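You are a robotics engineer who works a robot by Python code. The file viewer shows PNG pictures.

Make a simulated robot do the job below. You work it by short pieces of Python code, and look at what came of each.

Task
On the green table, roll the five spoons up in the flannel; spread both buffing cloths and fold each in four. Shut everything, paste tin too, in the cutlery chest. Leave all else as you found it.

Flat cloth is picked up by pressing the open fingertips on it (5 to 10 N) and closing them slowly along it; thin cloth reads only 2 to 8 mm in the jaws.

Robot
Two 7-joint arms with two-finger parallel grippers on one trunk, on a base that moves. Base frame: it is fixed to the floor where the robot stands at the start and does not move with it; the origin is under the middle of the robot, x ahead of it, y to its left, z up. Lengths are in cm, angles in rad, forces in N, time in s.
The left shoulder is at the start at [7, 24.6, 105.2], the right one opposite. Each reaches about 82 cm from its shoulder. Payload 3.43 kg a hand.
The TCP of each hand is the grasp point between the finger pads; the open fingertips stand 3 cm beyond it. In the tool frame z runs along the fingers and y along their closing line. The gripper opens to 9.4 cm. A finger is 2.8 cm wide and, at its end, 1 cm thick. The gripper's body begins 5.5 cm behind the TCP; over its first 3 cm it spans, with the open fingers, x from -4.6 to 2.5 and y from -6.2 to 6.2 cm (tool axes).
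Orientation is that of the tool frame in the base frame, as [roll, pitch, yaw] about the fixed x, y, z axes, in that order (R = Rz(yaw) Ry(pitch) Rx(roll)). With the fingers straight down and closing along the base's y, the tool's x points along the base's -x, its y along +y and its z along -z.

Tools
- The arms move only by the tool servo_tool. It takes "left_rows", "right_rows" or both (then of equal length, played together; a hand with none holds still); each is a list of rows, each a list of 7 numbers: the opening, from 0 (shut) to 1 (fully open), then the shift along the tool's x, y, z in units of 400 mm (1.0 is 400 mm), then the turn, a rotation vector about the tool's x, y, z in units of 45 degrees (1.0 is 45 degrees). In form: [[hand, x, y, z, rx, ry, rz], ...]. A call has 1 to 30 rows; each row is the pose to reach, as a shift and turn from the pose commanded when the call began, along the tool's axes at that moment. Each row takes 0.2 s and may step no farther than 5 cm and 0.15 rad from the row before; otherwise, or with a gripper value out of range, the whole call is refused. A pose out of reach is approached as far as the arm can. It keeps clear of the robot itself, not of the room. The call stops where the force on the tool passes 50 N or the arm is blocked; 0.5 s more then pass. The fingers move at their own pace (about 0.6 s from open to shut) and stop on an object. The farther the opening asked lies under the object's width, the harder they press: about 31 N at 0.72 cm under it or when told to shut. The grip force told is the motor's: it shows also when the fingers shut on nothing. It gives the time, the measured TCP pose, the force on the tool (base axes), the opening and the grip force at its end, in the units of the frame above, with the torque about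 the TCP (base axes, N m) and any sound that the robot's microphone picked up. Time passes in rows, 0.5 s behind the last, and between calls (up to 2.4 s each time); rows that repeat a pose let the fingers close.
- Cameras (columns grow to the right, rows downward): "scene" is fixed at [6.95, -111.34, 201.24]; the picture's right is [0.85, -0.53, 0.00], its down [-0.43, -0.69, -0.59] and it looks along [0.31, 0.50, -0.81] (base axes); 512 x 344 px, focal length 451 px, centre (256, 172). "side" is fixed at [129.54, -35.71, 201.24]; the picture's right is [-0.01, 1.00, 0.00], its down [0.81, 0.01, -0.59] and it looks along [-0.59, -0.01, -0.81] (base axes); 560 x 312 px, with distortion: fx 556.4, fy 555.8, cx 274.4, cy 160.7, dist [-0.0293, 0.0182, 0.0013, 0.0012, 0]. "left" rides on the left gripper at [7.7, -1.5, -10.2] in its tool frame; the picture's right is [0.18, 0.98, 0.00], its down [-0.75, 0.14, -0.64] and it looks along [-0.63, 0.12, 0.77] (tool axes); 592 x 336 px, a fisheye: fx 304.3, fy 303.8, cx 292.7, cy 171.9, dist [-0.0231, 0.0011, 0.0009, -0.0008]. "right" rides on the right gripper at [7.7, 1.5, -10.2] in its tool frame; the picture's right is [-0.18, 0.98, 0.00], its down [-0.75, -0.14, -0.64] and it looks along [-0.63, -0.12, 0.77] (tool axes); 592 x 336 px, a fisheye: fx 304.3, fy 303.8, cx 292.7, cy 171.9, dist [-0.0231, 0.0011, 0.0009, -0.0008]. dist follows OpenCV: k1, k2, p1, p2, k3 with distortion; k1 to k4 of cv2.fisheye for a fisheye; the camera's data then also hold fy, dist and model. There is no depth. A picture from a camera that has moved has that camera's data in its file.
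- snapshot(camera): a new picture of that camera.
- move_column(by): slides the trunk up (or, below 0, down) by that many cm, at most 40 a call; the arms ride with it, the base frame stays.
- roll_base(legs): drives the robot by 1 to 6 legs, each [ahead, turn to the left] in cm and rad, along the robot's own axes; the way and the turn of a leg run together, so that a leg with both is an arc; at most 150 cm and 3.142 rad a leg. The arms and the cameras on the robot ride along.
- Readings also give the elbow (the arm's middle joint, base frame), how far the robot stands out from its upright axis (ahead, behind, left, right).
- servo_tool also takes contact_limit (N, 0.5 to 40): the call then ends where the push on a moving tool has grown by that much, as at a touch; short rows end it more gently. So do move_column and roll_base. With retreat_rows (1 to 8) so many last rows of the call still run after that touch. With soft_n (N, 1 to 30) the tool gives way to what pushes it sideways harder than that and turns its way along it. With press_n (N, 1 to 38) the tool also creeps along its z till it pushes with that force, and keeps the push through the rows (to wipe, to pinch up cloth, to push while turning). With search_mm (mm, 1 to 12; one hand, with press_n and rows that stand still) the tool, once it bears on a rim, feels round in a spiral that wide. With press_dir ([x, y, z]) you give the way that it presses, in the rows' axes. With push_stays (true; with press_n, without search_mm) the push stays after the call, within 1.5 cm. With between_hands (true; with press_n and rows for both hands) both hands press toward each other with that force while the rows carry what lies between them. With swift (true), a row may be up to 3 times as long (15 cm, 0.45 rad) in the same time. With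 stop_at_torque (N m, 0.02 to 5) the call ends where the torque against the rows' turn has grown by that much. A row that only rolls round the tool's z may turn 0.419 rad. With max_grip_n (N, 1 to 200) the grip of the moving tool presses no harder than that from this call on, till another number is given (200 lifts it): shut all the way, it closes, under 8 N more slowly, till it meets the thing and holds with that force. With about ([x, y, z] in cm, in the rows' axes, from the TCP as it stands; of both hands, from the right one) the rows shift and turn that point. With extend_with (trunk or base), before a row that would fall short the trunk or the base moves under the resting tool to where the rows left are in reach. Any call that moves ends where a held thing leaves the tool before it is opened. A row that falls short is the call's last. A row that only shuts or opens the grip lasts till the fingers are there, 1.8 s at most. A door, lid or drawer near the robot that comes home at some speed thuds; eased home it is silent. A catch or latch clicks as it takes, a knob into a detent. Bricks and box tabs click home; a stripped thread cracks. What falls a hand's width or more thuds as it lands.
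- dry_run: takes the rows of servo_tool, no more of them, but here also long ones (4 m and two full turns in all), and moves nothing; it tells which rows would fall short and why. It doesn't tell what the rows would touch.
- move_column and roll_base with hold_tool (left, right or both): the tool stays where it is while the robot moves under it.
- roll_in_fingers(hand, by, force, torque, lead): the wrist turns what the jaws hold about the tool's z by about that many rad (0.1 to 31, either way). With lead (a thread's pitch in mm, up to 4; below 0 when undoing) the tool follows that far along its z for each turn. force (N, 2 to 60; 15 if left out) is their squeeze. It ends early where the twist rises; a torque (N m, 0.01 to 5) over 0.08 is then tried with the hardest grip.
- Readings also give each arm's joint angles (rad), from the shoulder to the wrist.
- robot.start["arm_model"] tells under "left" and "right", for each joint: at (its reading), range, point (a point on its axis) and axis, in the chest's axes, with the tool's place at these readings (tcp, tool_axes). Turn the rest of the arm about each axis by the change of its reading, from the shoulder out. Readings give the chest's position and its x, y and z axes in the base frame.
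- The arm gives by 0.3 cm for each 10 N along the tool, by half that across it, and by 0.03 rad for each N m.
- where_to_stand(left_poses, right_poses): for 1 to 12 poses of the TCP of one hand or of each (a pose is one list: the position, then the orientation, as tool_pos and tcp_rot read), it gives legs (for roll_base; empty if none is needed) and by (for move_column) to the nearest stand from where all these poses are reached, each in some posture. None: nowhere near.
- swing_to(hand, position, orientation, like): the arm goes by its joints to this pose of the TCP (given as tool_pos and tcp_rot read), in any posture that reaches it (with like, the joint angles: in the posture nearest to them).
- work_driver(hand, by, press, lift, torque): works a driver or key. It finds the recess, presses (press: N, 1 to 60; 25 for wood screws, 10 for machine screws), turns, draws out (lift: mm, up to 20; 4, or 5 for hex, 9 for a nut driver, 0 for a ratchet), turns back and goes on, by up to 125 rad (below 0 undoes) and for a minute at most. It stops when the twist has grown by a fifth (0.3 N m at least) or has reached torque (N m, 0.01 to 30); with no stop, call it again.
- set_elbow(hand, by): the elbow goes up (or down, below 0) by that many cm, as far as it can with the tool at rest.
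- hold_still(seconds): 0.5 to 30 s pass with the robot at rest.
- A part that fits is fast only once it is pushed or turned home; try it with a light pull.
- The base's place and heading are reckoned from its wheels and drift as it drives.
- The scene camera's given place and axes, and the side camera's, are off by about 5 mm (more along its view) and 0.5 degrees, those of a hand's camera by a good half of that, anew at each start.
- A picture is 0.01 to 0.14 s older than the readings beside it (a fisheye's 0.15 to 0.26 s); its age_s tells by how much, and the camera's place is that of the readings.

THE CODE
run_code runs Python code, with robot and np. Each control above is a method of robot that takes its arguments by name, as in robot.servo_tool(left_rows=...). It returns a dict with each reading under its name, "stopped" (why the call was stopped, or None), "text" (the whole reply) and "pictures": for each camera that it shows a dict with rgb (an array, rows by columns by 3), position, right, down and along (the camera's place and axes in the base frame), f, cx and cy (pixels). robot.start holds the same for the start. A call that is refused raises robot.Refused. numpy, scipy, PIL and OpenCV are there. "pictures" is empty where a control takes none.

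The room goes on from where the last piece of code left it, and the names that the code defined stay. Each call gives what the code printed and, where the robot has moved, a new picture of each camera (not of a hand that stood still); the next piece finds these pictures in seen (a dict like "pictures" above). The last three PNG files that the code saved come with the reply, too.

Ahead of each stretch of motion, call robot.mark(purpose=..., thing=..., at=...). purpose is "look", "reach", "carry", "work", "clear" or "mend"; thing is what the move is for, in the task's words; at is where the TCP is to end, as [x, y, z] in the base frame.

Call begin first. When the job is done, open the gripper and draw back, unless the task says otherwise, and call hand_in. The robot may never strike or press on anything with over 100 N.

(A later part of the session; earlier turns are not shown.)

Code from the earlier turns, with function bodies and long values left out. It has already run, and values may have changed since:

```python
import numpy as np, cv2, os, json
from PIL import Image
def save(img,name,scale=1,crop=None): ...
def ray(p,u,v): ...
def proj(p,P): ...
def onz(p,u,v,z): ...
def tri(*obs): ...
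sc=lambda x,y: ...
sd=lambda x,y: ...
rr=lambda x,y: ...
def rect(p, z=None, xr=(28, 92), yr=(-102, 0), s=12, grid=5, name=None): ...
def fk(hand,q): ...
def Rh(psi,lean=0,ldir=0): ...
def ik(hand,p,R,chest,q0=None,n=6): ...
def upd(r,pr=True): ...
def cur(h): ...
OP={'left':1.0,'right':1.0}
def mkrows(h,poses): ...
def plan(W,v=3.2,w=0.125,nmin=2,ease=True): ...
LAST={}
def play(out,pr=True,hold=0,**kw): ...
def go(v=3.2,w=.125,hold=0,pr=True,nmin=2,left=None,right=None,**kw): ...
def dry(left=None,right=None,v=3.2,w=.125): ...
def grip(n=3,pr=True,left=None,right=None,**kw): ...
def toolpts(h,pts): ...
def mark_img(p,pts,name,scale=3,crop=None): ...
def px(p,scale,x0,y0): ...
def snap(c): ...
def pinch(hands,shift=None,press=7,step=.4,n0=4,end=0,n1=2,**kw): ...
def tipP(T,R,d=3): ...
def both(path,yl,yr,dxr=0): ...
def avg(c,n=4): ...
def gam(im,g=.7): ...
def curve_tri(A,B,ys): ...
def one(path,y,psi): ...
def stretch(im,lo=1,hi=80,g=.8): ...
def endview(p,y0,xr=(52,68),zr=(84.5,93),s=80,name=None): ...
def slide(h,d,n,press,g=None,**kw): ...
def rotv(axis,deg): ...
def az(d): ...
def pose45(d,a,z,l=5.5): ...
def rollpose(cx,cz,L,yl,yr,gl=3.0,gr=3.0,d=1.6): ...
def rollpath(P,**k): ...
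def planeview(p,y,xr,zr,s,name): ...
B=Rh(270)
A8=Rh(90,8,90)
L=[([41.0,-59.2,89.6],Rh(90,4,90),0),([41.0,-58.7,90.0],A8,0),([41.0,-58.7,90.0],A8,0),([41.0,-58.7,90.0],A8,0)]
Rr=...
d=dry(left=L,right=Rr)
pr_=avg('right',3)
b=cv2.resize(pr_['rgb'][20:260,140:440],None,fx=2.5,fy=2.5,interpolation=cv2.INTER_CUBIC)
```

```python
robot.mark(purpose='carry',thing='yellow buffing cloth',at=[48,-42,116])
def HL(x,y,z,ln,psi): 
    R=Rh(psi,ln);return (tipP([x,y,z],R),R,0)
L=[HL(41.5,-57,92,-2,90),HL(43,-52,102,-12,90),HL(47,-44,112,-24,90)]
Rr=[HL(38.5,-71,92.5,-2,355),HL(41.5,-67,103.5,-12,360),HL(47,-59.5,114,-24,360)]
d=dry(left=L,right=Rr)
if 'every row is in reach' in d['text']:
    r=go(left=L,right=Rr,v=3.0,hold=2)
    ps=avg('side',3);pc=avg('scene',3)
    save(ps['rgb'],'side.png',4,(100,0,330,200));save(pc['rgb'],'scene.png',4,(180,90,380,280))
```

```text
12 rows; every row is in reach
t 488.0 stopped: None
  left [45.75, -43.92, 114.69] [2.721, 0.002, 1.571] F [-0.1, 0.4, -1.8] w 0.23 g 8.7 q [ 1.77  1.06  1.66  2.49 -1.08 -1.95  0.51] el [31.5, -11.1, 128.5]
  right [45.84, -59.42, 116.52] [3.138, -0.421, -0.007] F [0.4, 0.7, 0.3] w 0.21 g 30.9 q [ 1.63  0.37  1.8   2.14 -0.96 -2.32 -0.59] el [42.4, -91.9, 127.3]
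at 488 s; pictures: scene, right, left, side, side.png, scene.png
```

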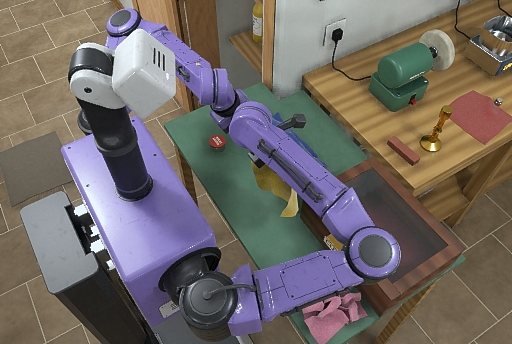

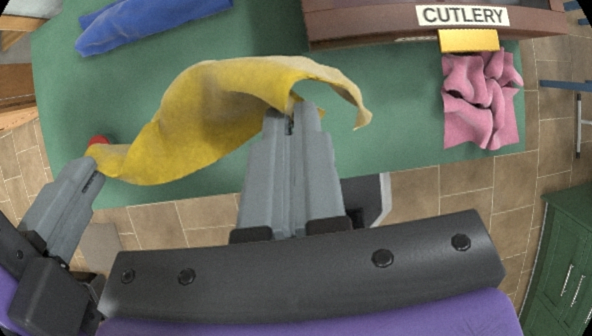

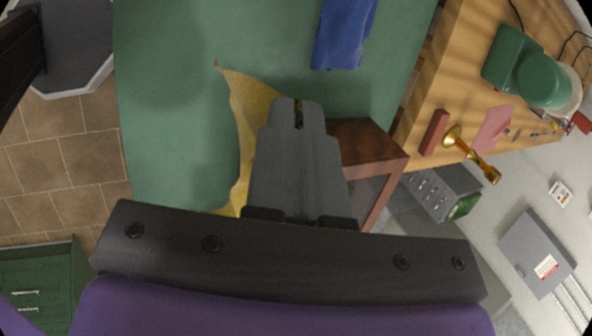

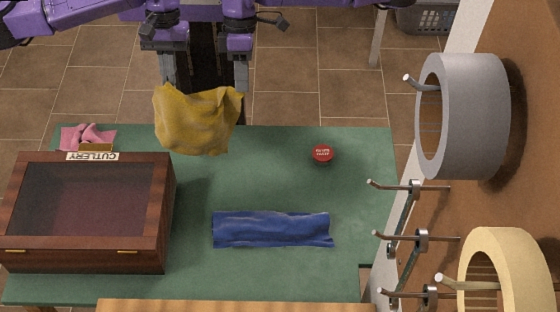

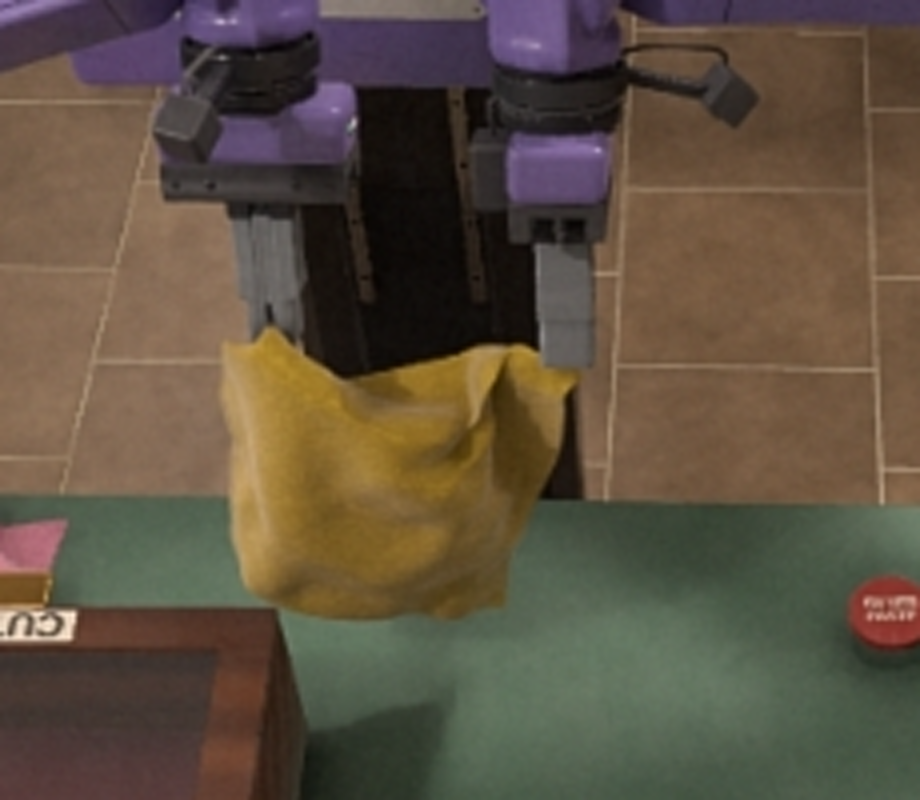

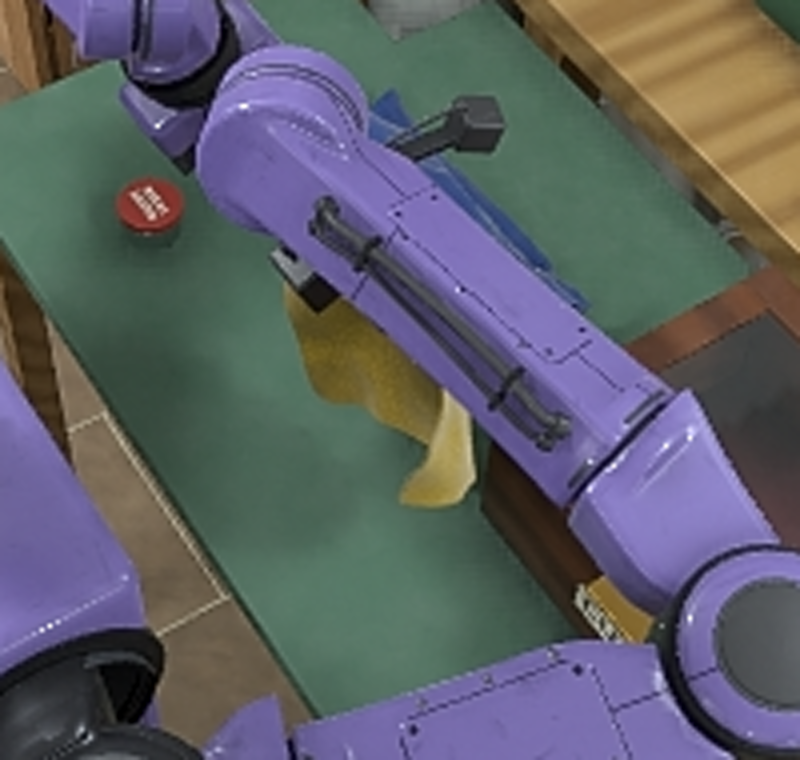

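```python
pl=avg('left',3); pr_=avg('right',3)
print('bottom right',tri((pr_,355,128),px(pc,4,180,90)(402,497)))
print('bottom left',tri((pl,215,62),px(ps,4,100,0)(505,605)))
save(pr_['rgb'],'rr.png',4,(60,30,400,220));save(pl['rgb'],'l.png',4,(180,30,400,230))
for h in('left','right'):
    p,R=cur(h);print(h,p+3*R[:,2])
```

```text
bottom right (array([ 44.05, -63.85,  99.89]), [0.15, 0.15])
bottom left (array([ 47.35, -48.67,  91.47]), [0.24, 0.24])
left [ 46.97490567 -43.9252276  111.95146412]
right [ 47.06590662 -59.43935969 113.7819755 ]
at 491 s; pictures: rr.png, l.png
```

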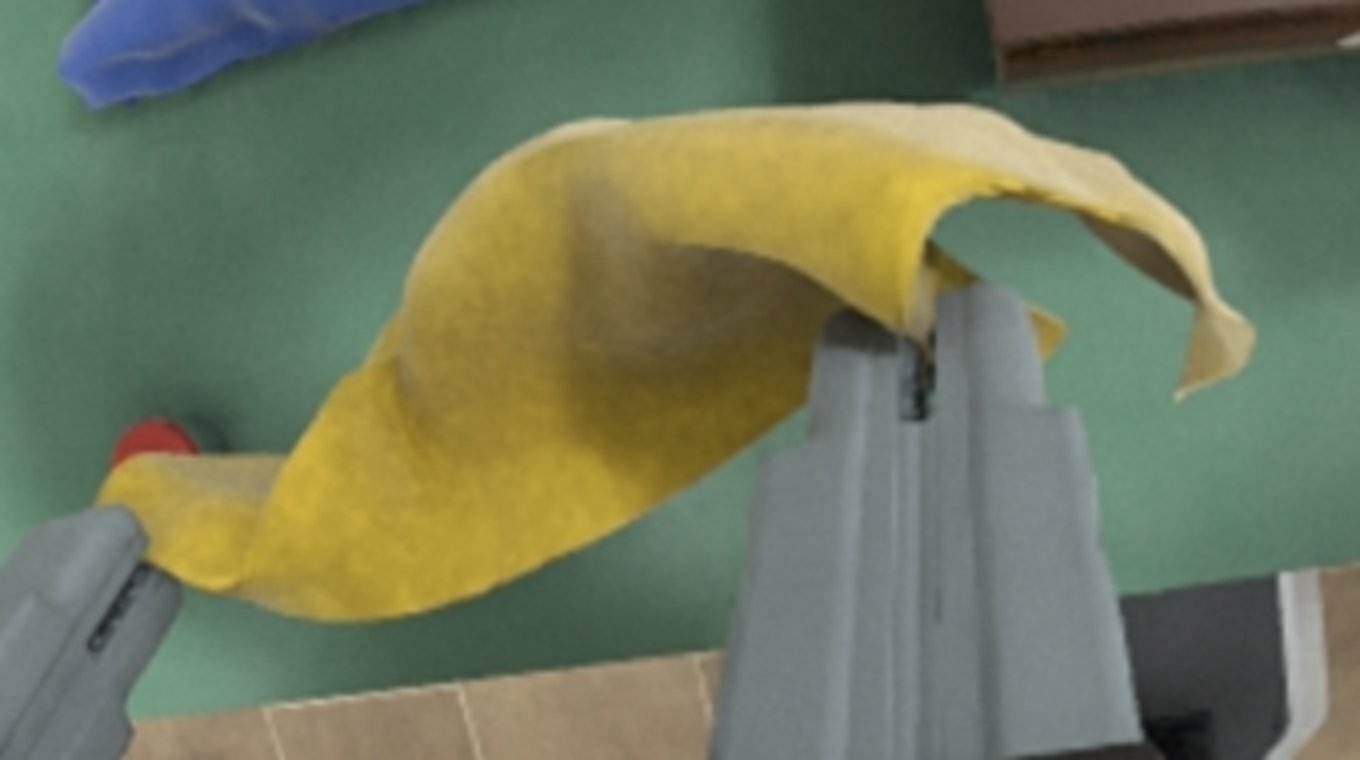

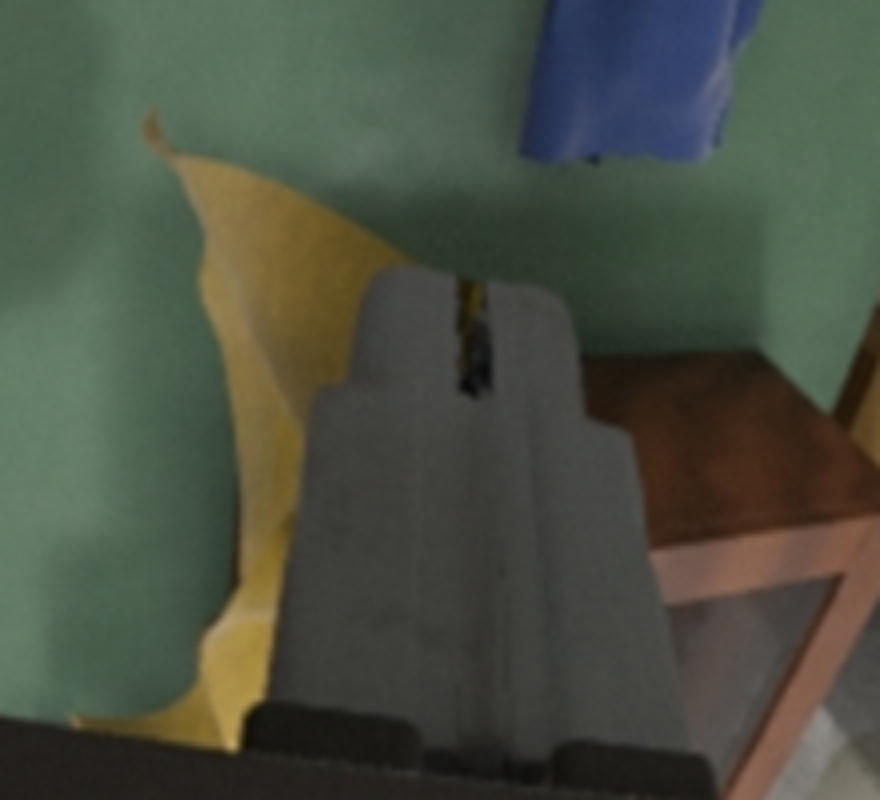

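```python
def curve3(pa,pts_a,pb,pts_b,n=200):
    pts_b=np.array(pts_b,float);t=np.linspace(0,len(pts_b)-1,n);B=np.stack([np.interp(t,np.arange(len(pts_b)),pts_b[:,k]) for k in(0,1)],1)
    out=[]
    for a in pts_a:
        best=min(((sum(tri(pa(*a),pb(*b))[1]),i) for i,b in enumerate(B)))
        X,e=tri(pa(*a),pb(*B[best[1]]));out.append(X);print(a,B[best[1]].round(),X,e)
    return np.array(out)
C=curve3(px(pr_,4,60,30),[(800,405),(700,470),(600,535),(450,600),(350,620),(240,590),(150,560)],px(ps,4,100,0),[(250,400),(300,388),(350,378),(430,362),(480,346),(530,346),(545,365)])
print(np.linalg.norm(np.diff(C,axis=0),axis=1).sum())
```

```text
(800, 405) [331. 382.] [ 46.65 -57.09 110.98] [0.02, 0.02]
(700, 470) [366. 375.] [ 45.91 -55.28 110.77] [0.03, 0.03]
(600, 535) [405. 367.] [ 45.1  -53.26 110.55] [0.02, 0.02]
(450, 600) [456. 354.] [ 44.53 -50.4  111.04] [0.0, 0.0]
(350, 620) [485. 346.] [ 44.65 -48.75 111.78] [0.01, 0.01]
(240, 590) [505. 346.] [ 45.74 -47.51 112.97] [0.0, 0.0]
(150, 560) [520. 346.] [ 46.7  -46.57 113.97] [0.0, 0.0]
12.633574086984238
at 491 s; pictures: none, as the robot has not moved
```

```python
robot.mark(purpose='work',thing='yellow buffing cloth',at=[52,-32,113])
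L=[HL(53,-32.2,111,-26,90)]
Rr=[HL(52.5,-50.4,112.8,-26,360)]
d=dry(left=L,right=Rr)
if 'every row is in reach' in d['text']:
    r=go(left=L,right=Rr,v=2.6,hold=3)
    ps=avg('side',3);pc=avg('scene',3);pl=avg('left',3); pr_=avg('right',3)
    save(ps['rgb'],'side.png',4,(150,20,380,220));save(pc['rgb'],'scene.png',4,(160,70,360,260));save(pr_['rgb'],'rr.png',3,(0,0,420,240))
```

```text
6 rows; every row is in reach
t 492.8 stopped: None
  left [51.72, -32.15, 113.65] [2.691, -0.002, 1.569] F [-0.1, 0.5, -1.5] w 0.23 g 9.2 q [ 1.68  1.43  1.67  2.37 -1.25 -1.73 -0.07] el [22.2, -6.6, 126.1]
  right [51.1, -50.32, 115.4] [3.138, -0.447, 0.005] F [0.5, 0.9, 0.2] w 0.21 g 31.2 q [ 1.56  0.06  1.79  1.75 -1.17 -2.28 -0.74] el [43.6, -83.1, 125.3]
at 493 s; pictures: scene, right, left, side, side.png, scene.png, rr.png
```

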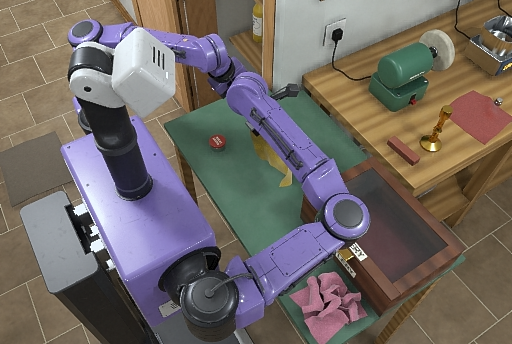

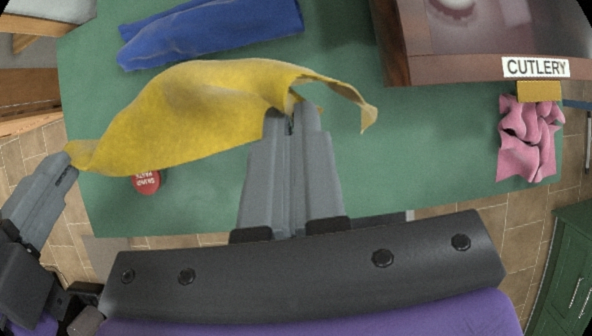

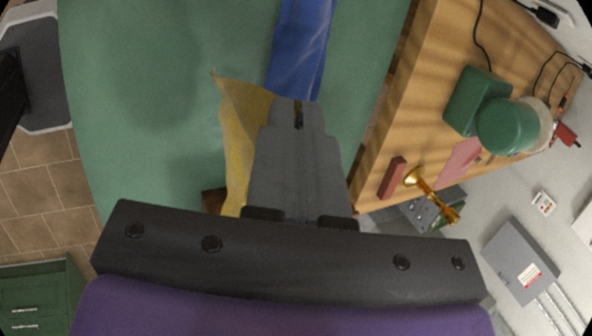

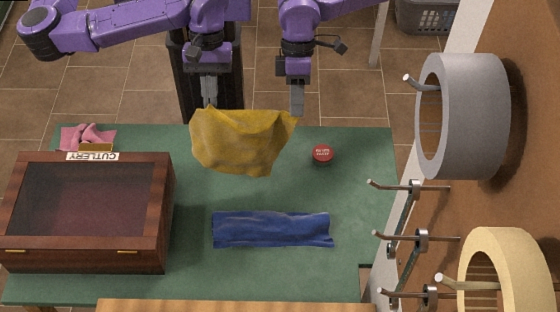

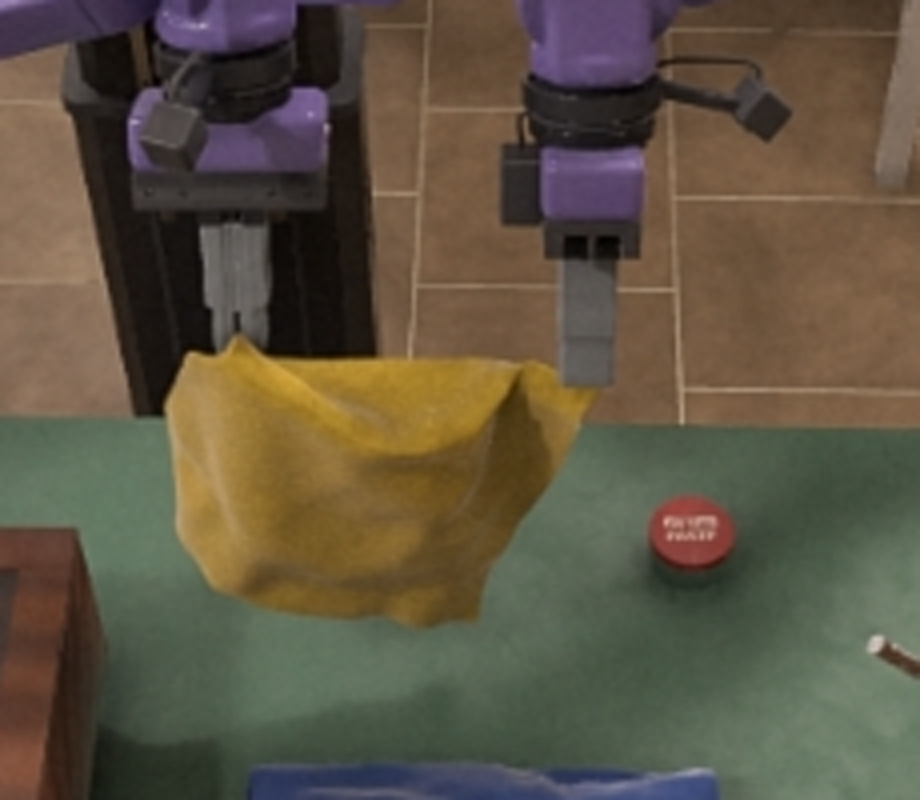

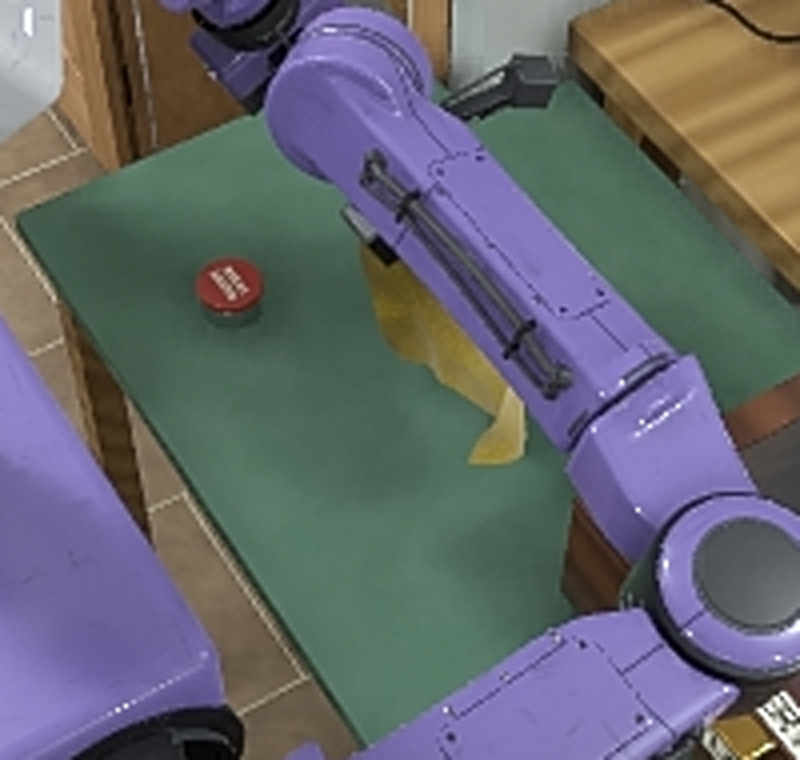

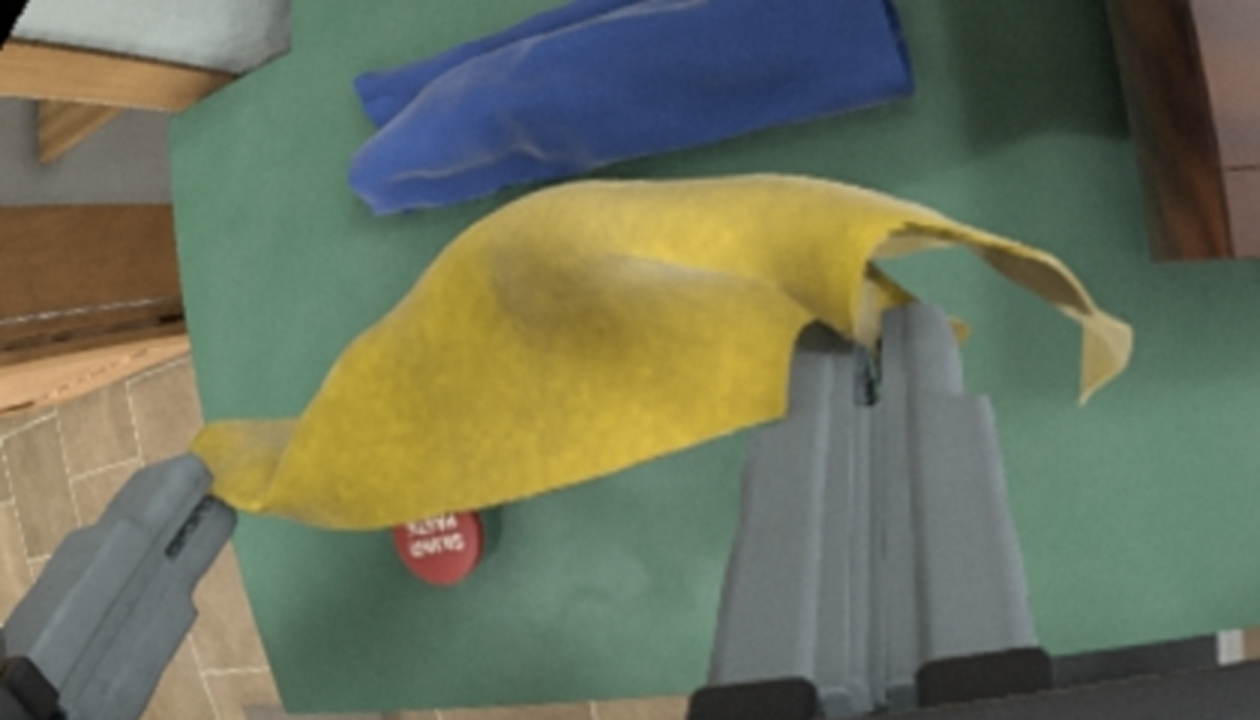

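```python
robot.mark(purpose='work',thing='yellow buffing cloth',at=[41.3,-32,90])
P=[(62,-33.5,111.5,-36),(68,-35,109.5,-42),(64,-35,102.5,-34),(55,-34,94.5,-20),(47,-32.7,89.2,-8),(41.6,-32,86.9,0)]
dx=[-.5,-1,-1.5,-2,-2.3,-2.5];dz=[1.2,.8,.5,.3,.1,0]
L=[HL(x,y,z,ln,90) for x,y,z,ln in P]
Rr=[HL(x+a,y-18.3,z+b,ln,360) for (x,y,z,ln),a,b in zip(P,dx,dz)]
d=dry(left=L,right=Rr)
if 'every row is in reach' in d['text']:
    r=go(left=L,right=Rr,v=2.8,hold=2)
    ps=avg('side',3);pc=avg('scene',3);pl=avg('left',3); pr_=avg('right',3)
    rect(ps,z=86.3,xr=(32,74),yr=(-64,-20),s=20,grid=2,name='r.png')
```

```text
18 rows; every row is in reach
t 497.7 stopped: None
  left [41.62, -32.12, 89.92] [3.14, 0.005, 1.578] F [0.4, -0.4, 0.5] w 0.21 g 9.0 q [ 1.22  1.37  1.37  2.3  -1.59 -1.44 -0.13] el [23.0, -7.0, 121.5]
  right [39.22, -50.21, 89.87] [-3.133, -0.007, 0.0] F [0.6, 0.6, 0.4] w 0.21 g 31.5 q [ 0.97  0.09  1.58  1.75 -1.52 -1.98 -0.86] el [38.5, -83.9, 108.6]
at 498 s; pictures: scene, right, left, side, r.png
```

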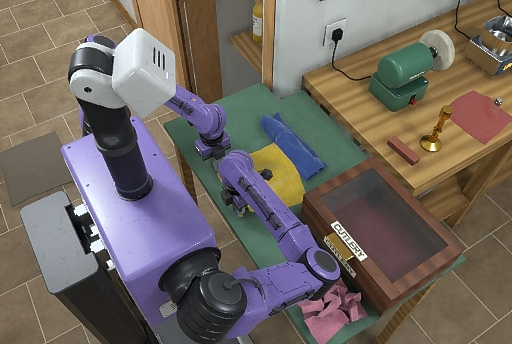

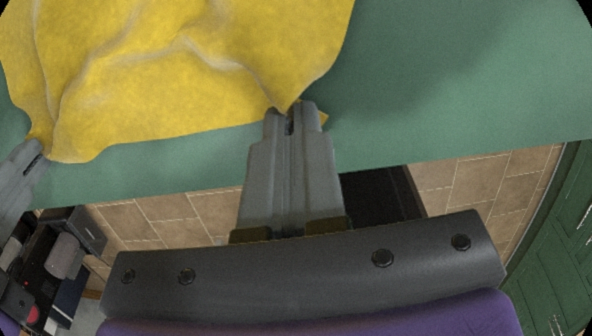

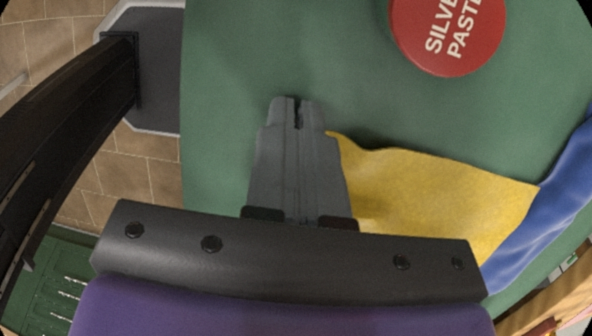

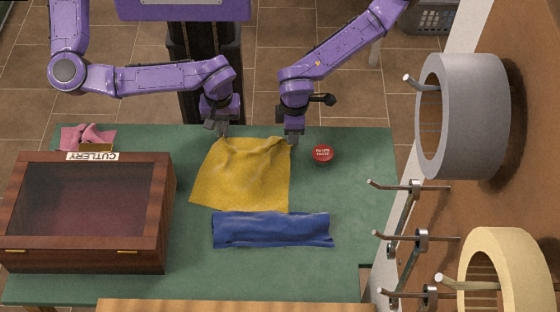

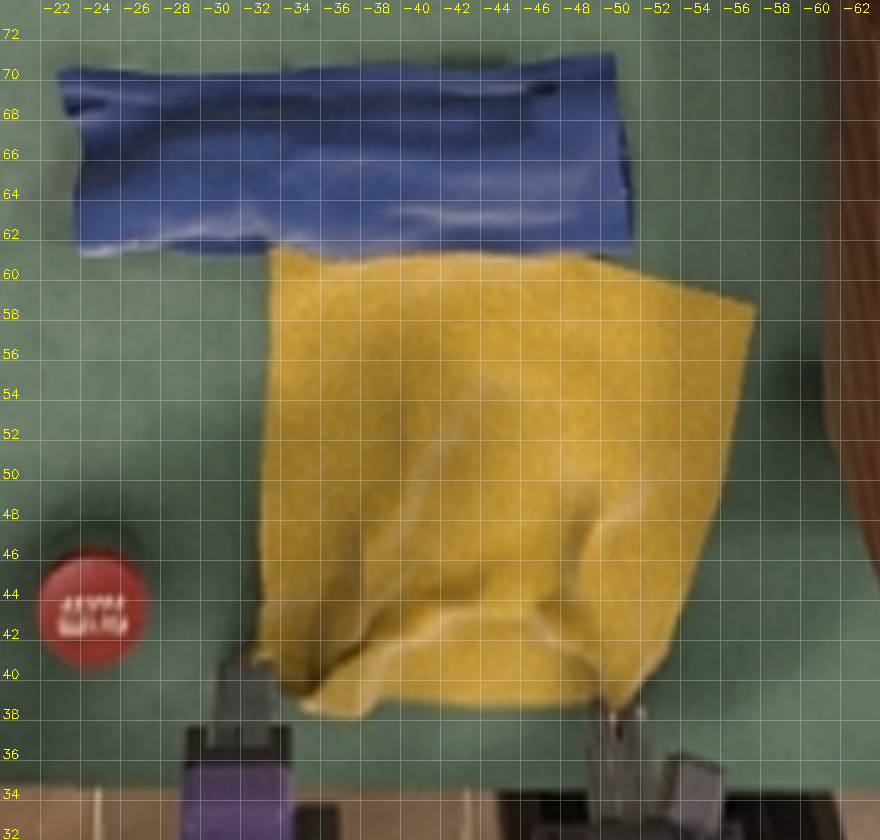

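```python
def unpinch(hands,shift,press=4,to=4.0,step=.5,n0=3,extra=None,ne=0,**kw):
    """press on, then open slowly; shift made while opening; extra: further slide after it"""
    n=int(np.ceil((to-1.2)/step));rows={}
    for h in hands:
        p,R=cur(h);s=R.T@np.array(shift.get(h,[0,0,0]),float)/40;s[2]=0
        e=R.T@np.array((extra or {}).get(h,[0,0,0]),float)/40;e[2]=0
        L=[[OP[h],0,0,0,0,0,0]]*n0
        for i in range(n+1):
            w=1.2+(to-1.2)*i/n;L.append([w/9.41,*(s*w/to),0,0,0])
        for i in range(1,ne+1): L.append([to/9.41,*(s+e*i/ne),0,0,0])
        rows[h+'_rows']=[[float(x) for x in q] for q in L];OP[h]=to/9.41
    r=upd(robot.servo_tool(**rows,press_n=press,**kw));LAST.update(r['pictures']);return r
robot.mark(purpose='work',thing='yellow buffing cloth',at=[38.3,-31.6,89.1])
r=go(left=[([40.1,-31.7,89.5],Rh(90),0)],right=[([38.7,-50.2,89.5],Rh(360),0)],v=1.2,pr=False)
r=unpinch(['left','right'],{'left':[-1.9,0,0],'right':[0,-2.2,0]},press=4,to=4.0)
ps=avg('side',3);pl=avg('left',3); pr_=avg('right',3)
rect(ps,z=86.3,xr=(32,74),yr=(-64,-20),s=20,grid=2,name='r.png')
```

```text
t 501.3 stopped: None
  left [38.17, -31.7, 89.17] [3.135, 0.0, 1.571] F [0.8, -0.3, 2.6] w 4.05 g 0.3 q [ 1.19  1.45  1.32  2.39 -1.69 -1.41 -0.11] el [20.8, -6.4, 121.9]
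  right [38.68, -52.35, 89.16] [-3.142, 0.0, 0.007] F [0.1, 3.1, 4.8] w 4.03 g 0.2 q [ 0.98  0.16  1.56  1.81 -1.52 -1.96 -0.87] el [38.5, -85.9, 108.7]
at 501 s; pictures: scene, right, left, side, r.png
```

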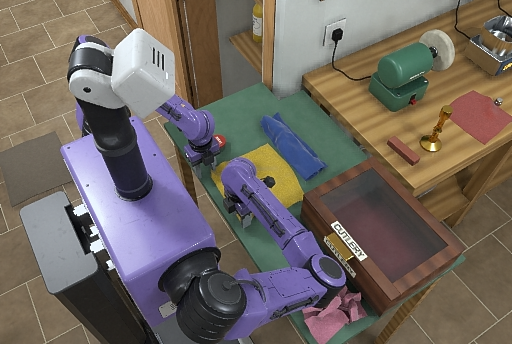

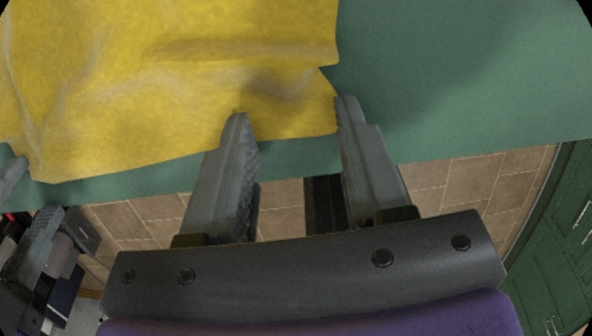

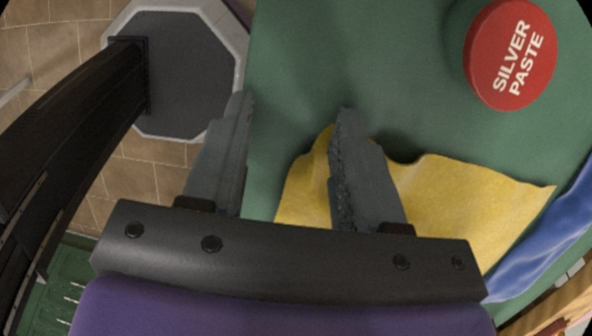

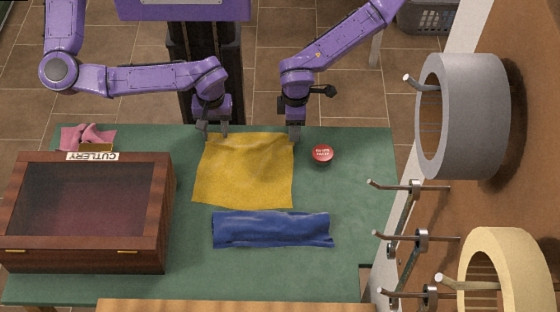

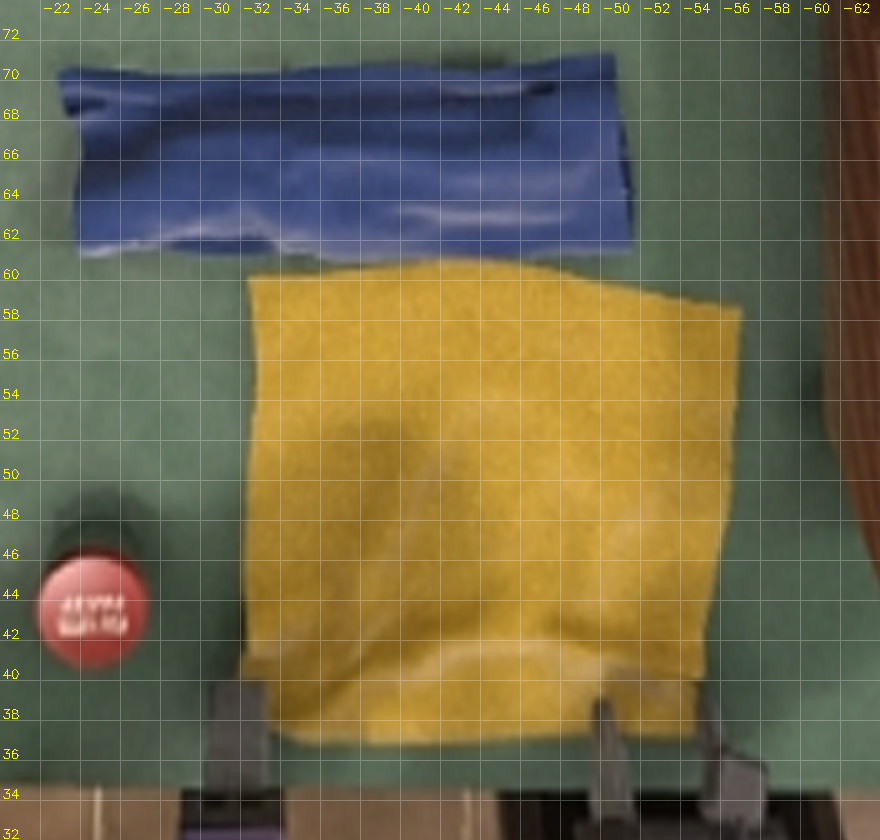

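```python
save(pl['rgb'],'l.png',4,(200,60,480,240));save(pr_['rgb'],'rr.png',2.5)
a=rect(pl,z=86.25,xr=(34,50),yr=(-42,-28),s=45,grid=1)
b=rect(pr_,z=86.25,xr=(34,50),yr=(-58,-44),s=45,grid=1)
Image.fromarray(np.hstack([a,b])).save('r.png')
```

```text
at 501 s; pictures: l.png, rr.png, r.png
```

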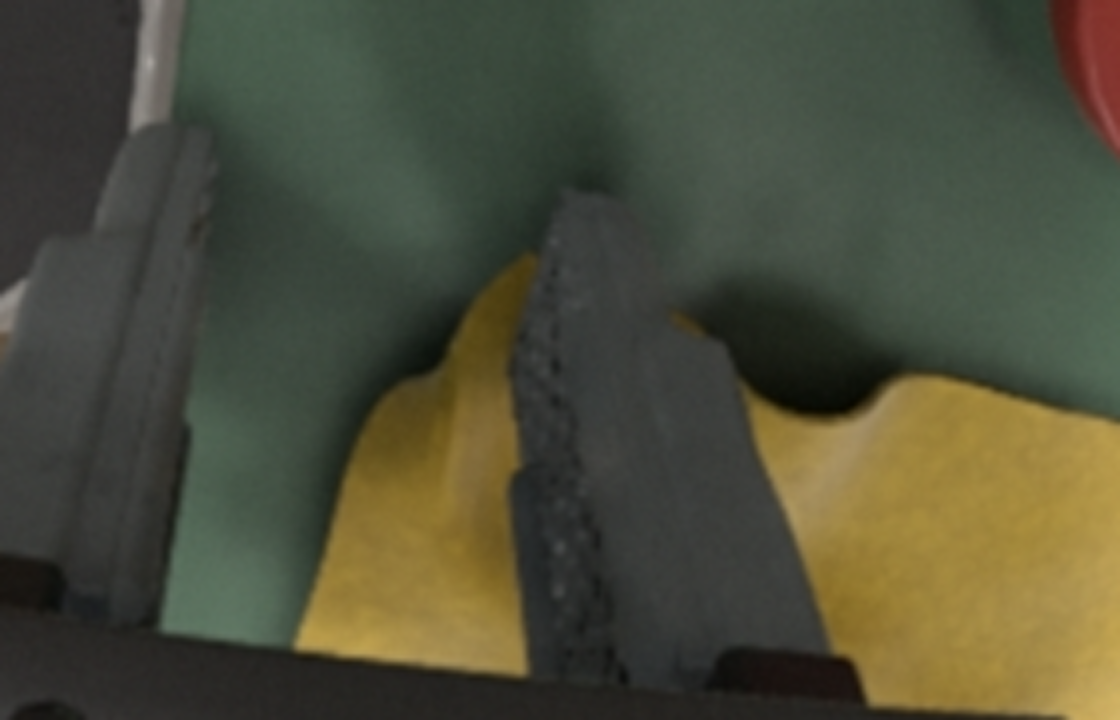

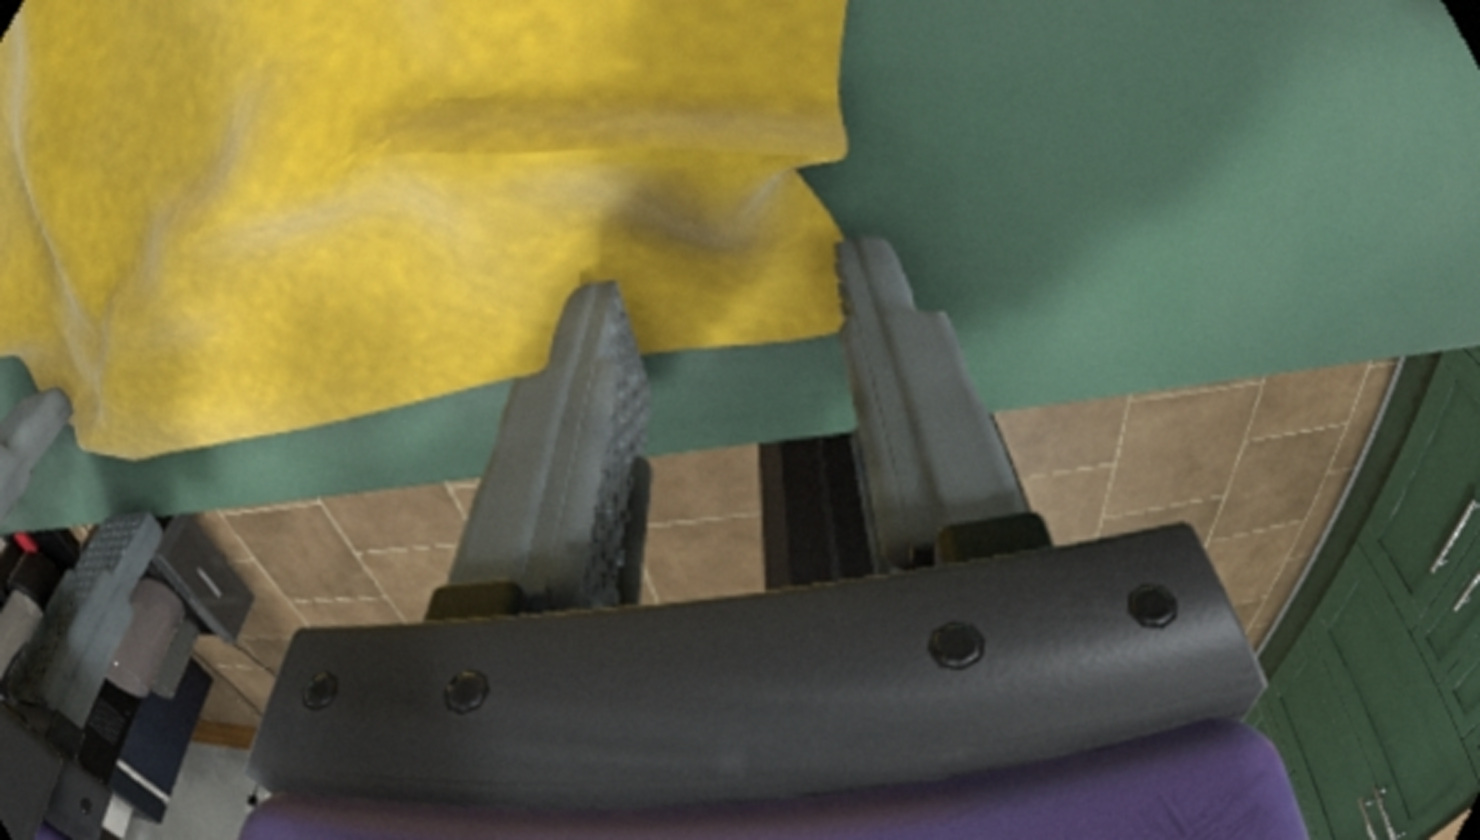

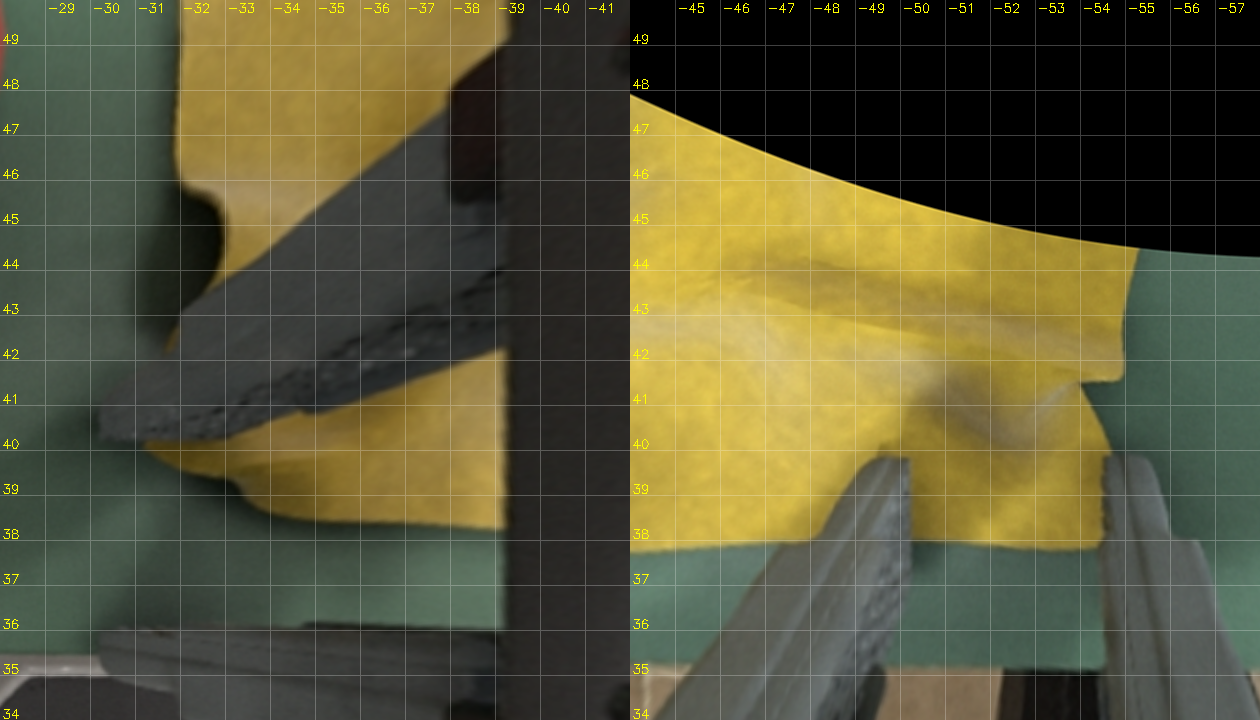

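```python
robot.mark(purpose='clear',thing='yellow buffing cloth',at=[39,-31.7,93])
r=go(left=[([38.3,-31.7,91],Rh(90),3.8),([39.2,-31.7,93.5],Rh(90),3.3)],right=[([38.7,-52.35,91],Rh(360),3.8),([38.9,-52.4,93.5],Rh(360),3.3)],v=2.0,hold=3)
ps=avg('side',3);pl=avg('left',3); pr_=avg('right',3)
a=rect(pl,z=86.25,xr=(34,50),yr=(-42,-28),s=45,grid=1)
b=rect(pr_,z=86.25,xr=(34,50),yr=(-58,-44),s=45,grid=1)
Image.fromarray(np.hstack([a,b])).save('r.png')
rect(ps,z=86.3,xr=(32,66),yr=(-62,-26),s=24,grid=2,name='s.png')
save(pl['rgb'],'l.png',4,(200,60,480,240))
```

```text
t 502.9 stopped: None
  left [39.24, -31.71, 93.37] [-3.136, -0.005, 1.571] F [-0.4, 0.3, -0.6] w 3.43 g 0.2 q [ 1.28  1.48  1.38  2.43 -1.51 -1.54 -0.1 ] el [20.3, -6.2, 122.8]
  right [38.95, -52.42, 93.26] [3.135, 0.003, -0.002] F [0.1, 0.6, -0.5] w 3.22 g 0.1 q [ 1.07  0.16  1.59  1.87 -1.38 -2.04 -0.78] el [40.0, -85.8, 111.0]
at 503 s; pictures: scene, right, left, side, r.png, s.png, l.png
```

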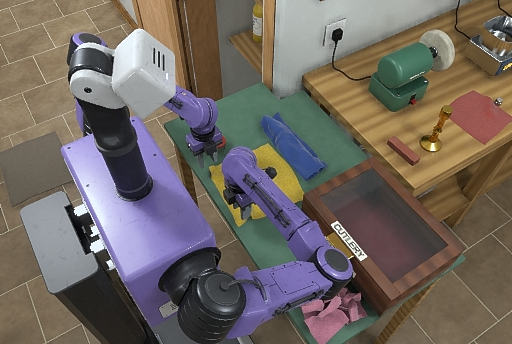

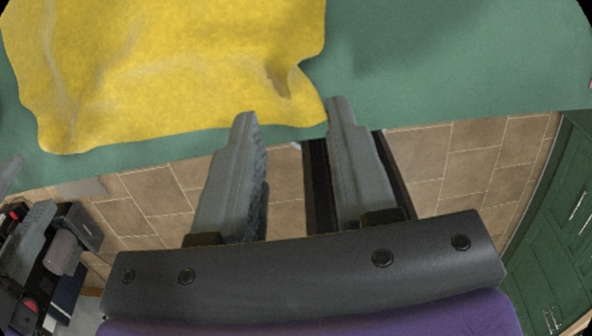

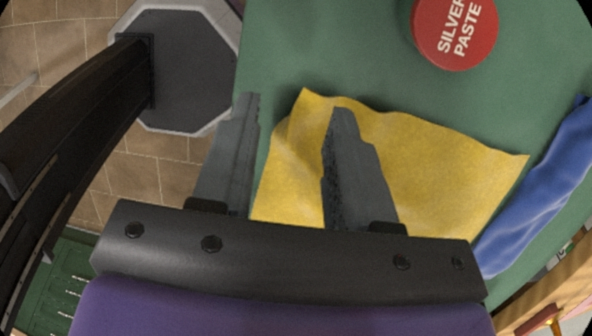

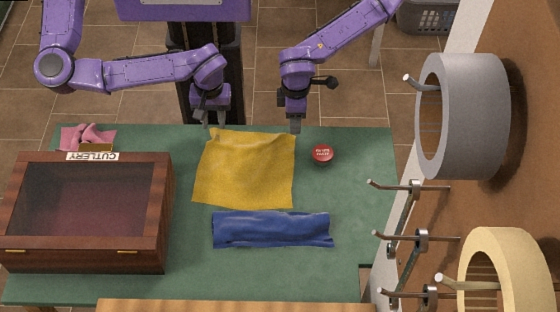

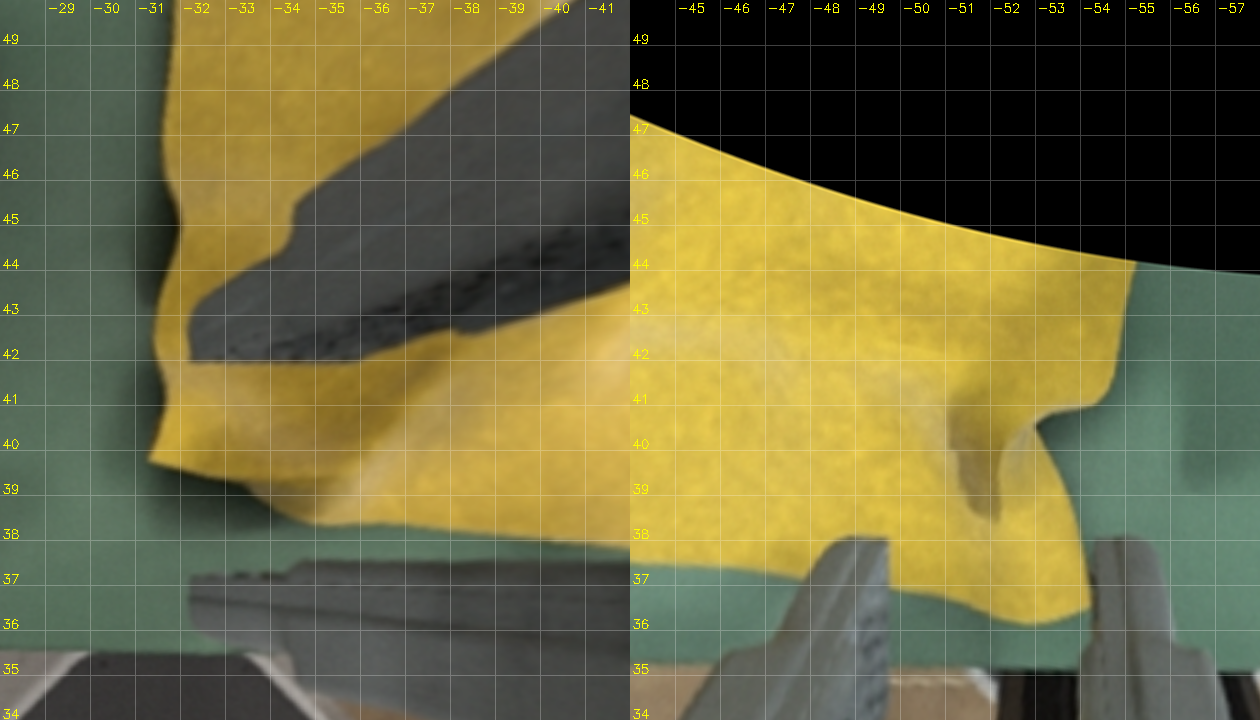

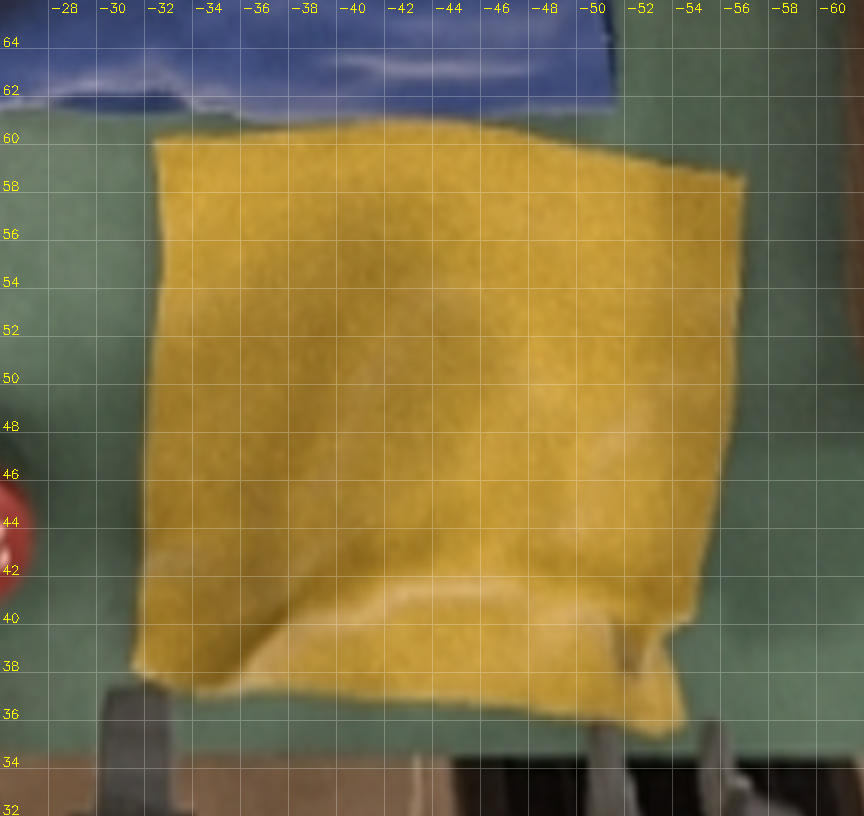

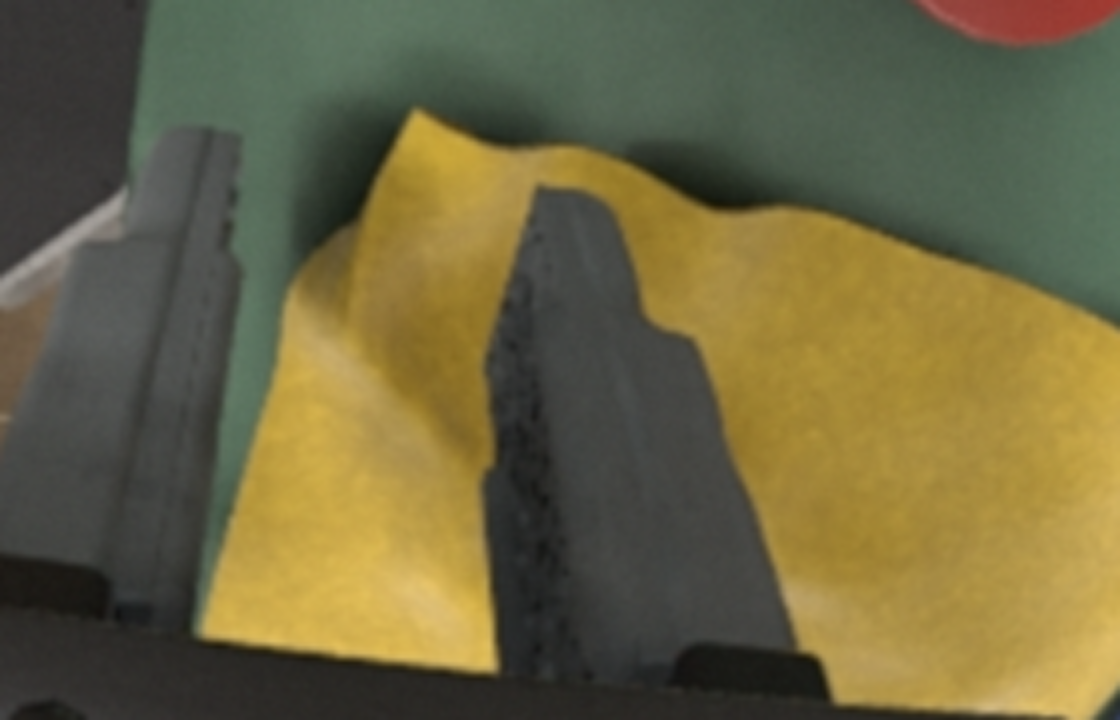

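```python
robot.mark(purpose='reach',thing='yellow buffing cloth',at=[40.2,-32,89.5])
r=go(left=[([40.2,-32.0,89.6],Rh(90),3.4)],right=[([38.0,-52.0,89.6],Rh(360),3.4)],v=1.8,pr=False)
r=pinch(['left','right'],shift={'left':[1.2,0,0],'right':[0,1.0,0]},press=6,n0=3)
pl=avg('left',3); pr_=avg('right',3)
a=cv2.resize(pl['rgb'][20:260,160:460],None,fx=2.5,fy=2.5,interpolation=cv2.INTER_CUBIC)
b=cv2.resize(pr_['rgb'][20:260,140:440],None,fx=2.5,fy=2.5,interpolation=cv2.INTER_CUBIC)
Image.fromarray(np.hstack([a,b])).save('r.png')
```

```text
t 507.1 stopped: None
  left [41.24, -32.11, 89.1] [3.142, 0.005, 1.567] F [-2.1, 0.3, 4.4] w 0.3 g 8.1 q [ 1.24  1.36  1.33  2.29 -1.61 -1.42 -0.14] el [23.2, -7.1, 121.4]
  right [37.97, -51.05, 89.16] [-3.14, 0.0, -0.002] F [-0.2, -1.1, 6.8] w 0.23 g 15.0 q [ 0.99  0.12  1.54  1.79 -1.52 -1.95 -0.84] el [38.7, -84.6, 108.8]
at 507 s; pictures: scene, right, left, side, r.png
```

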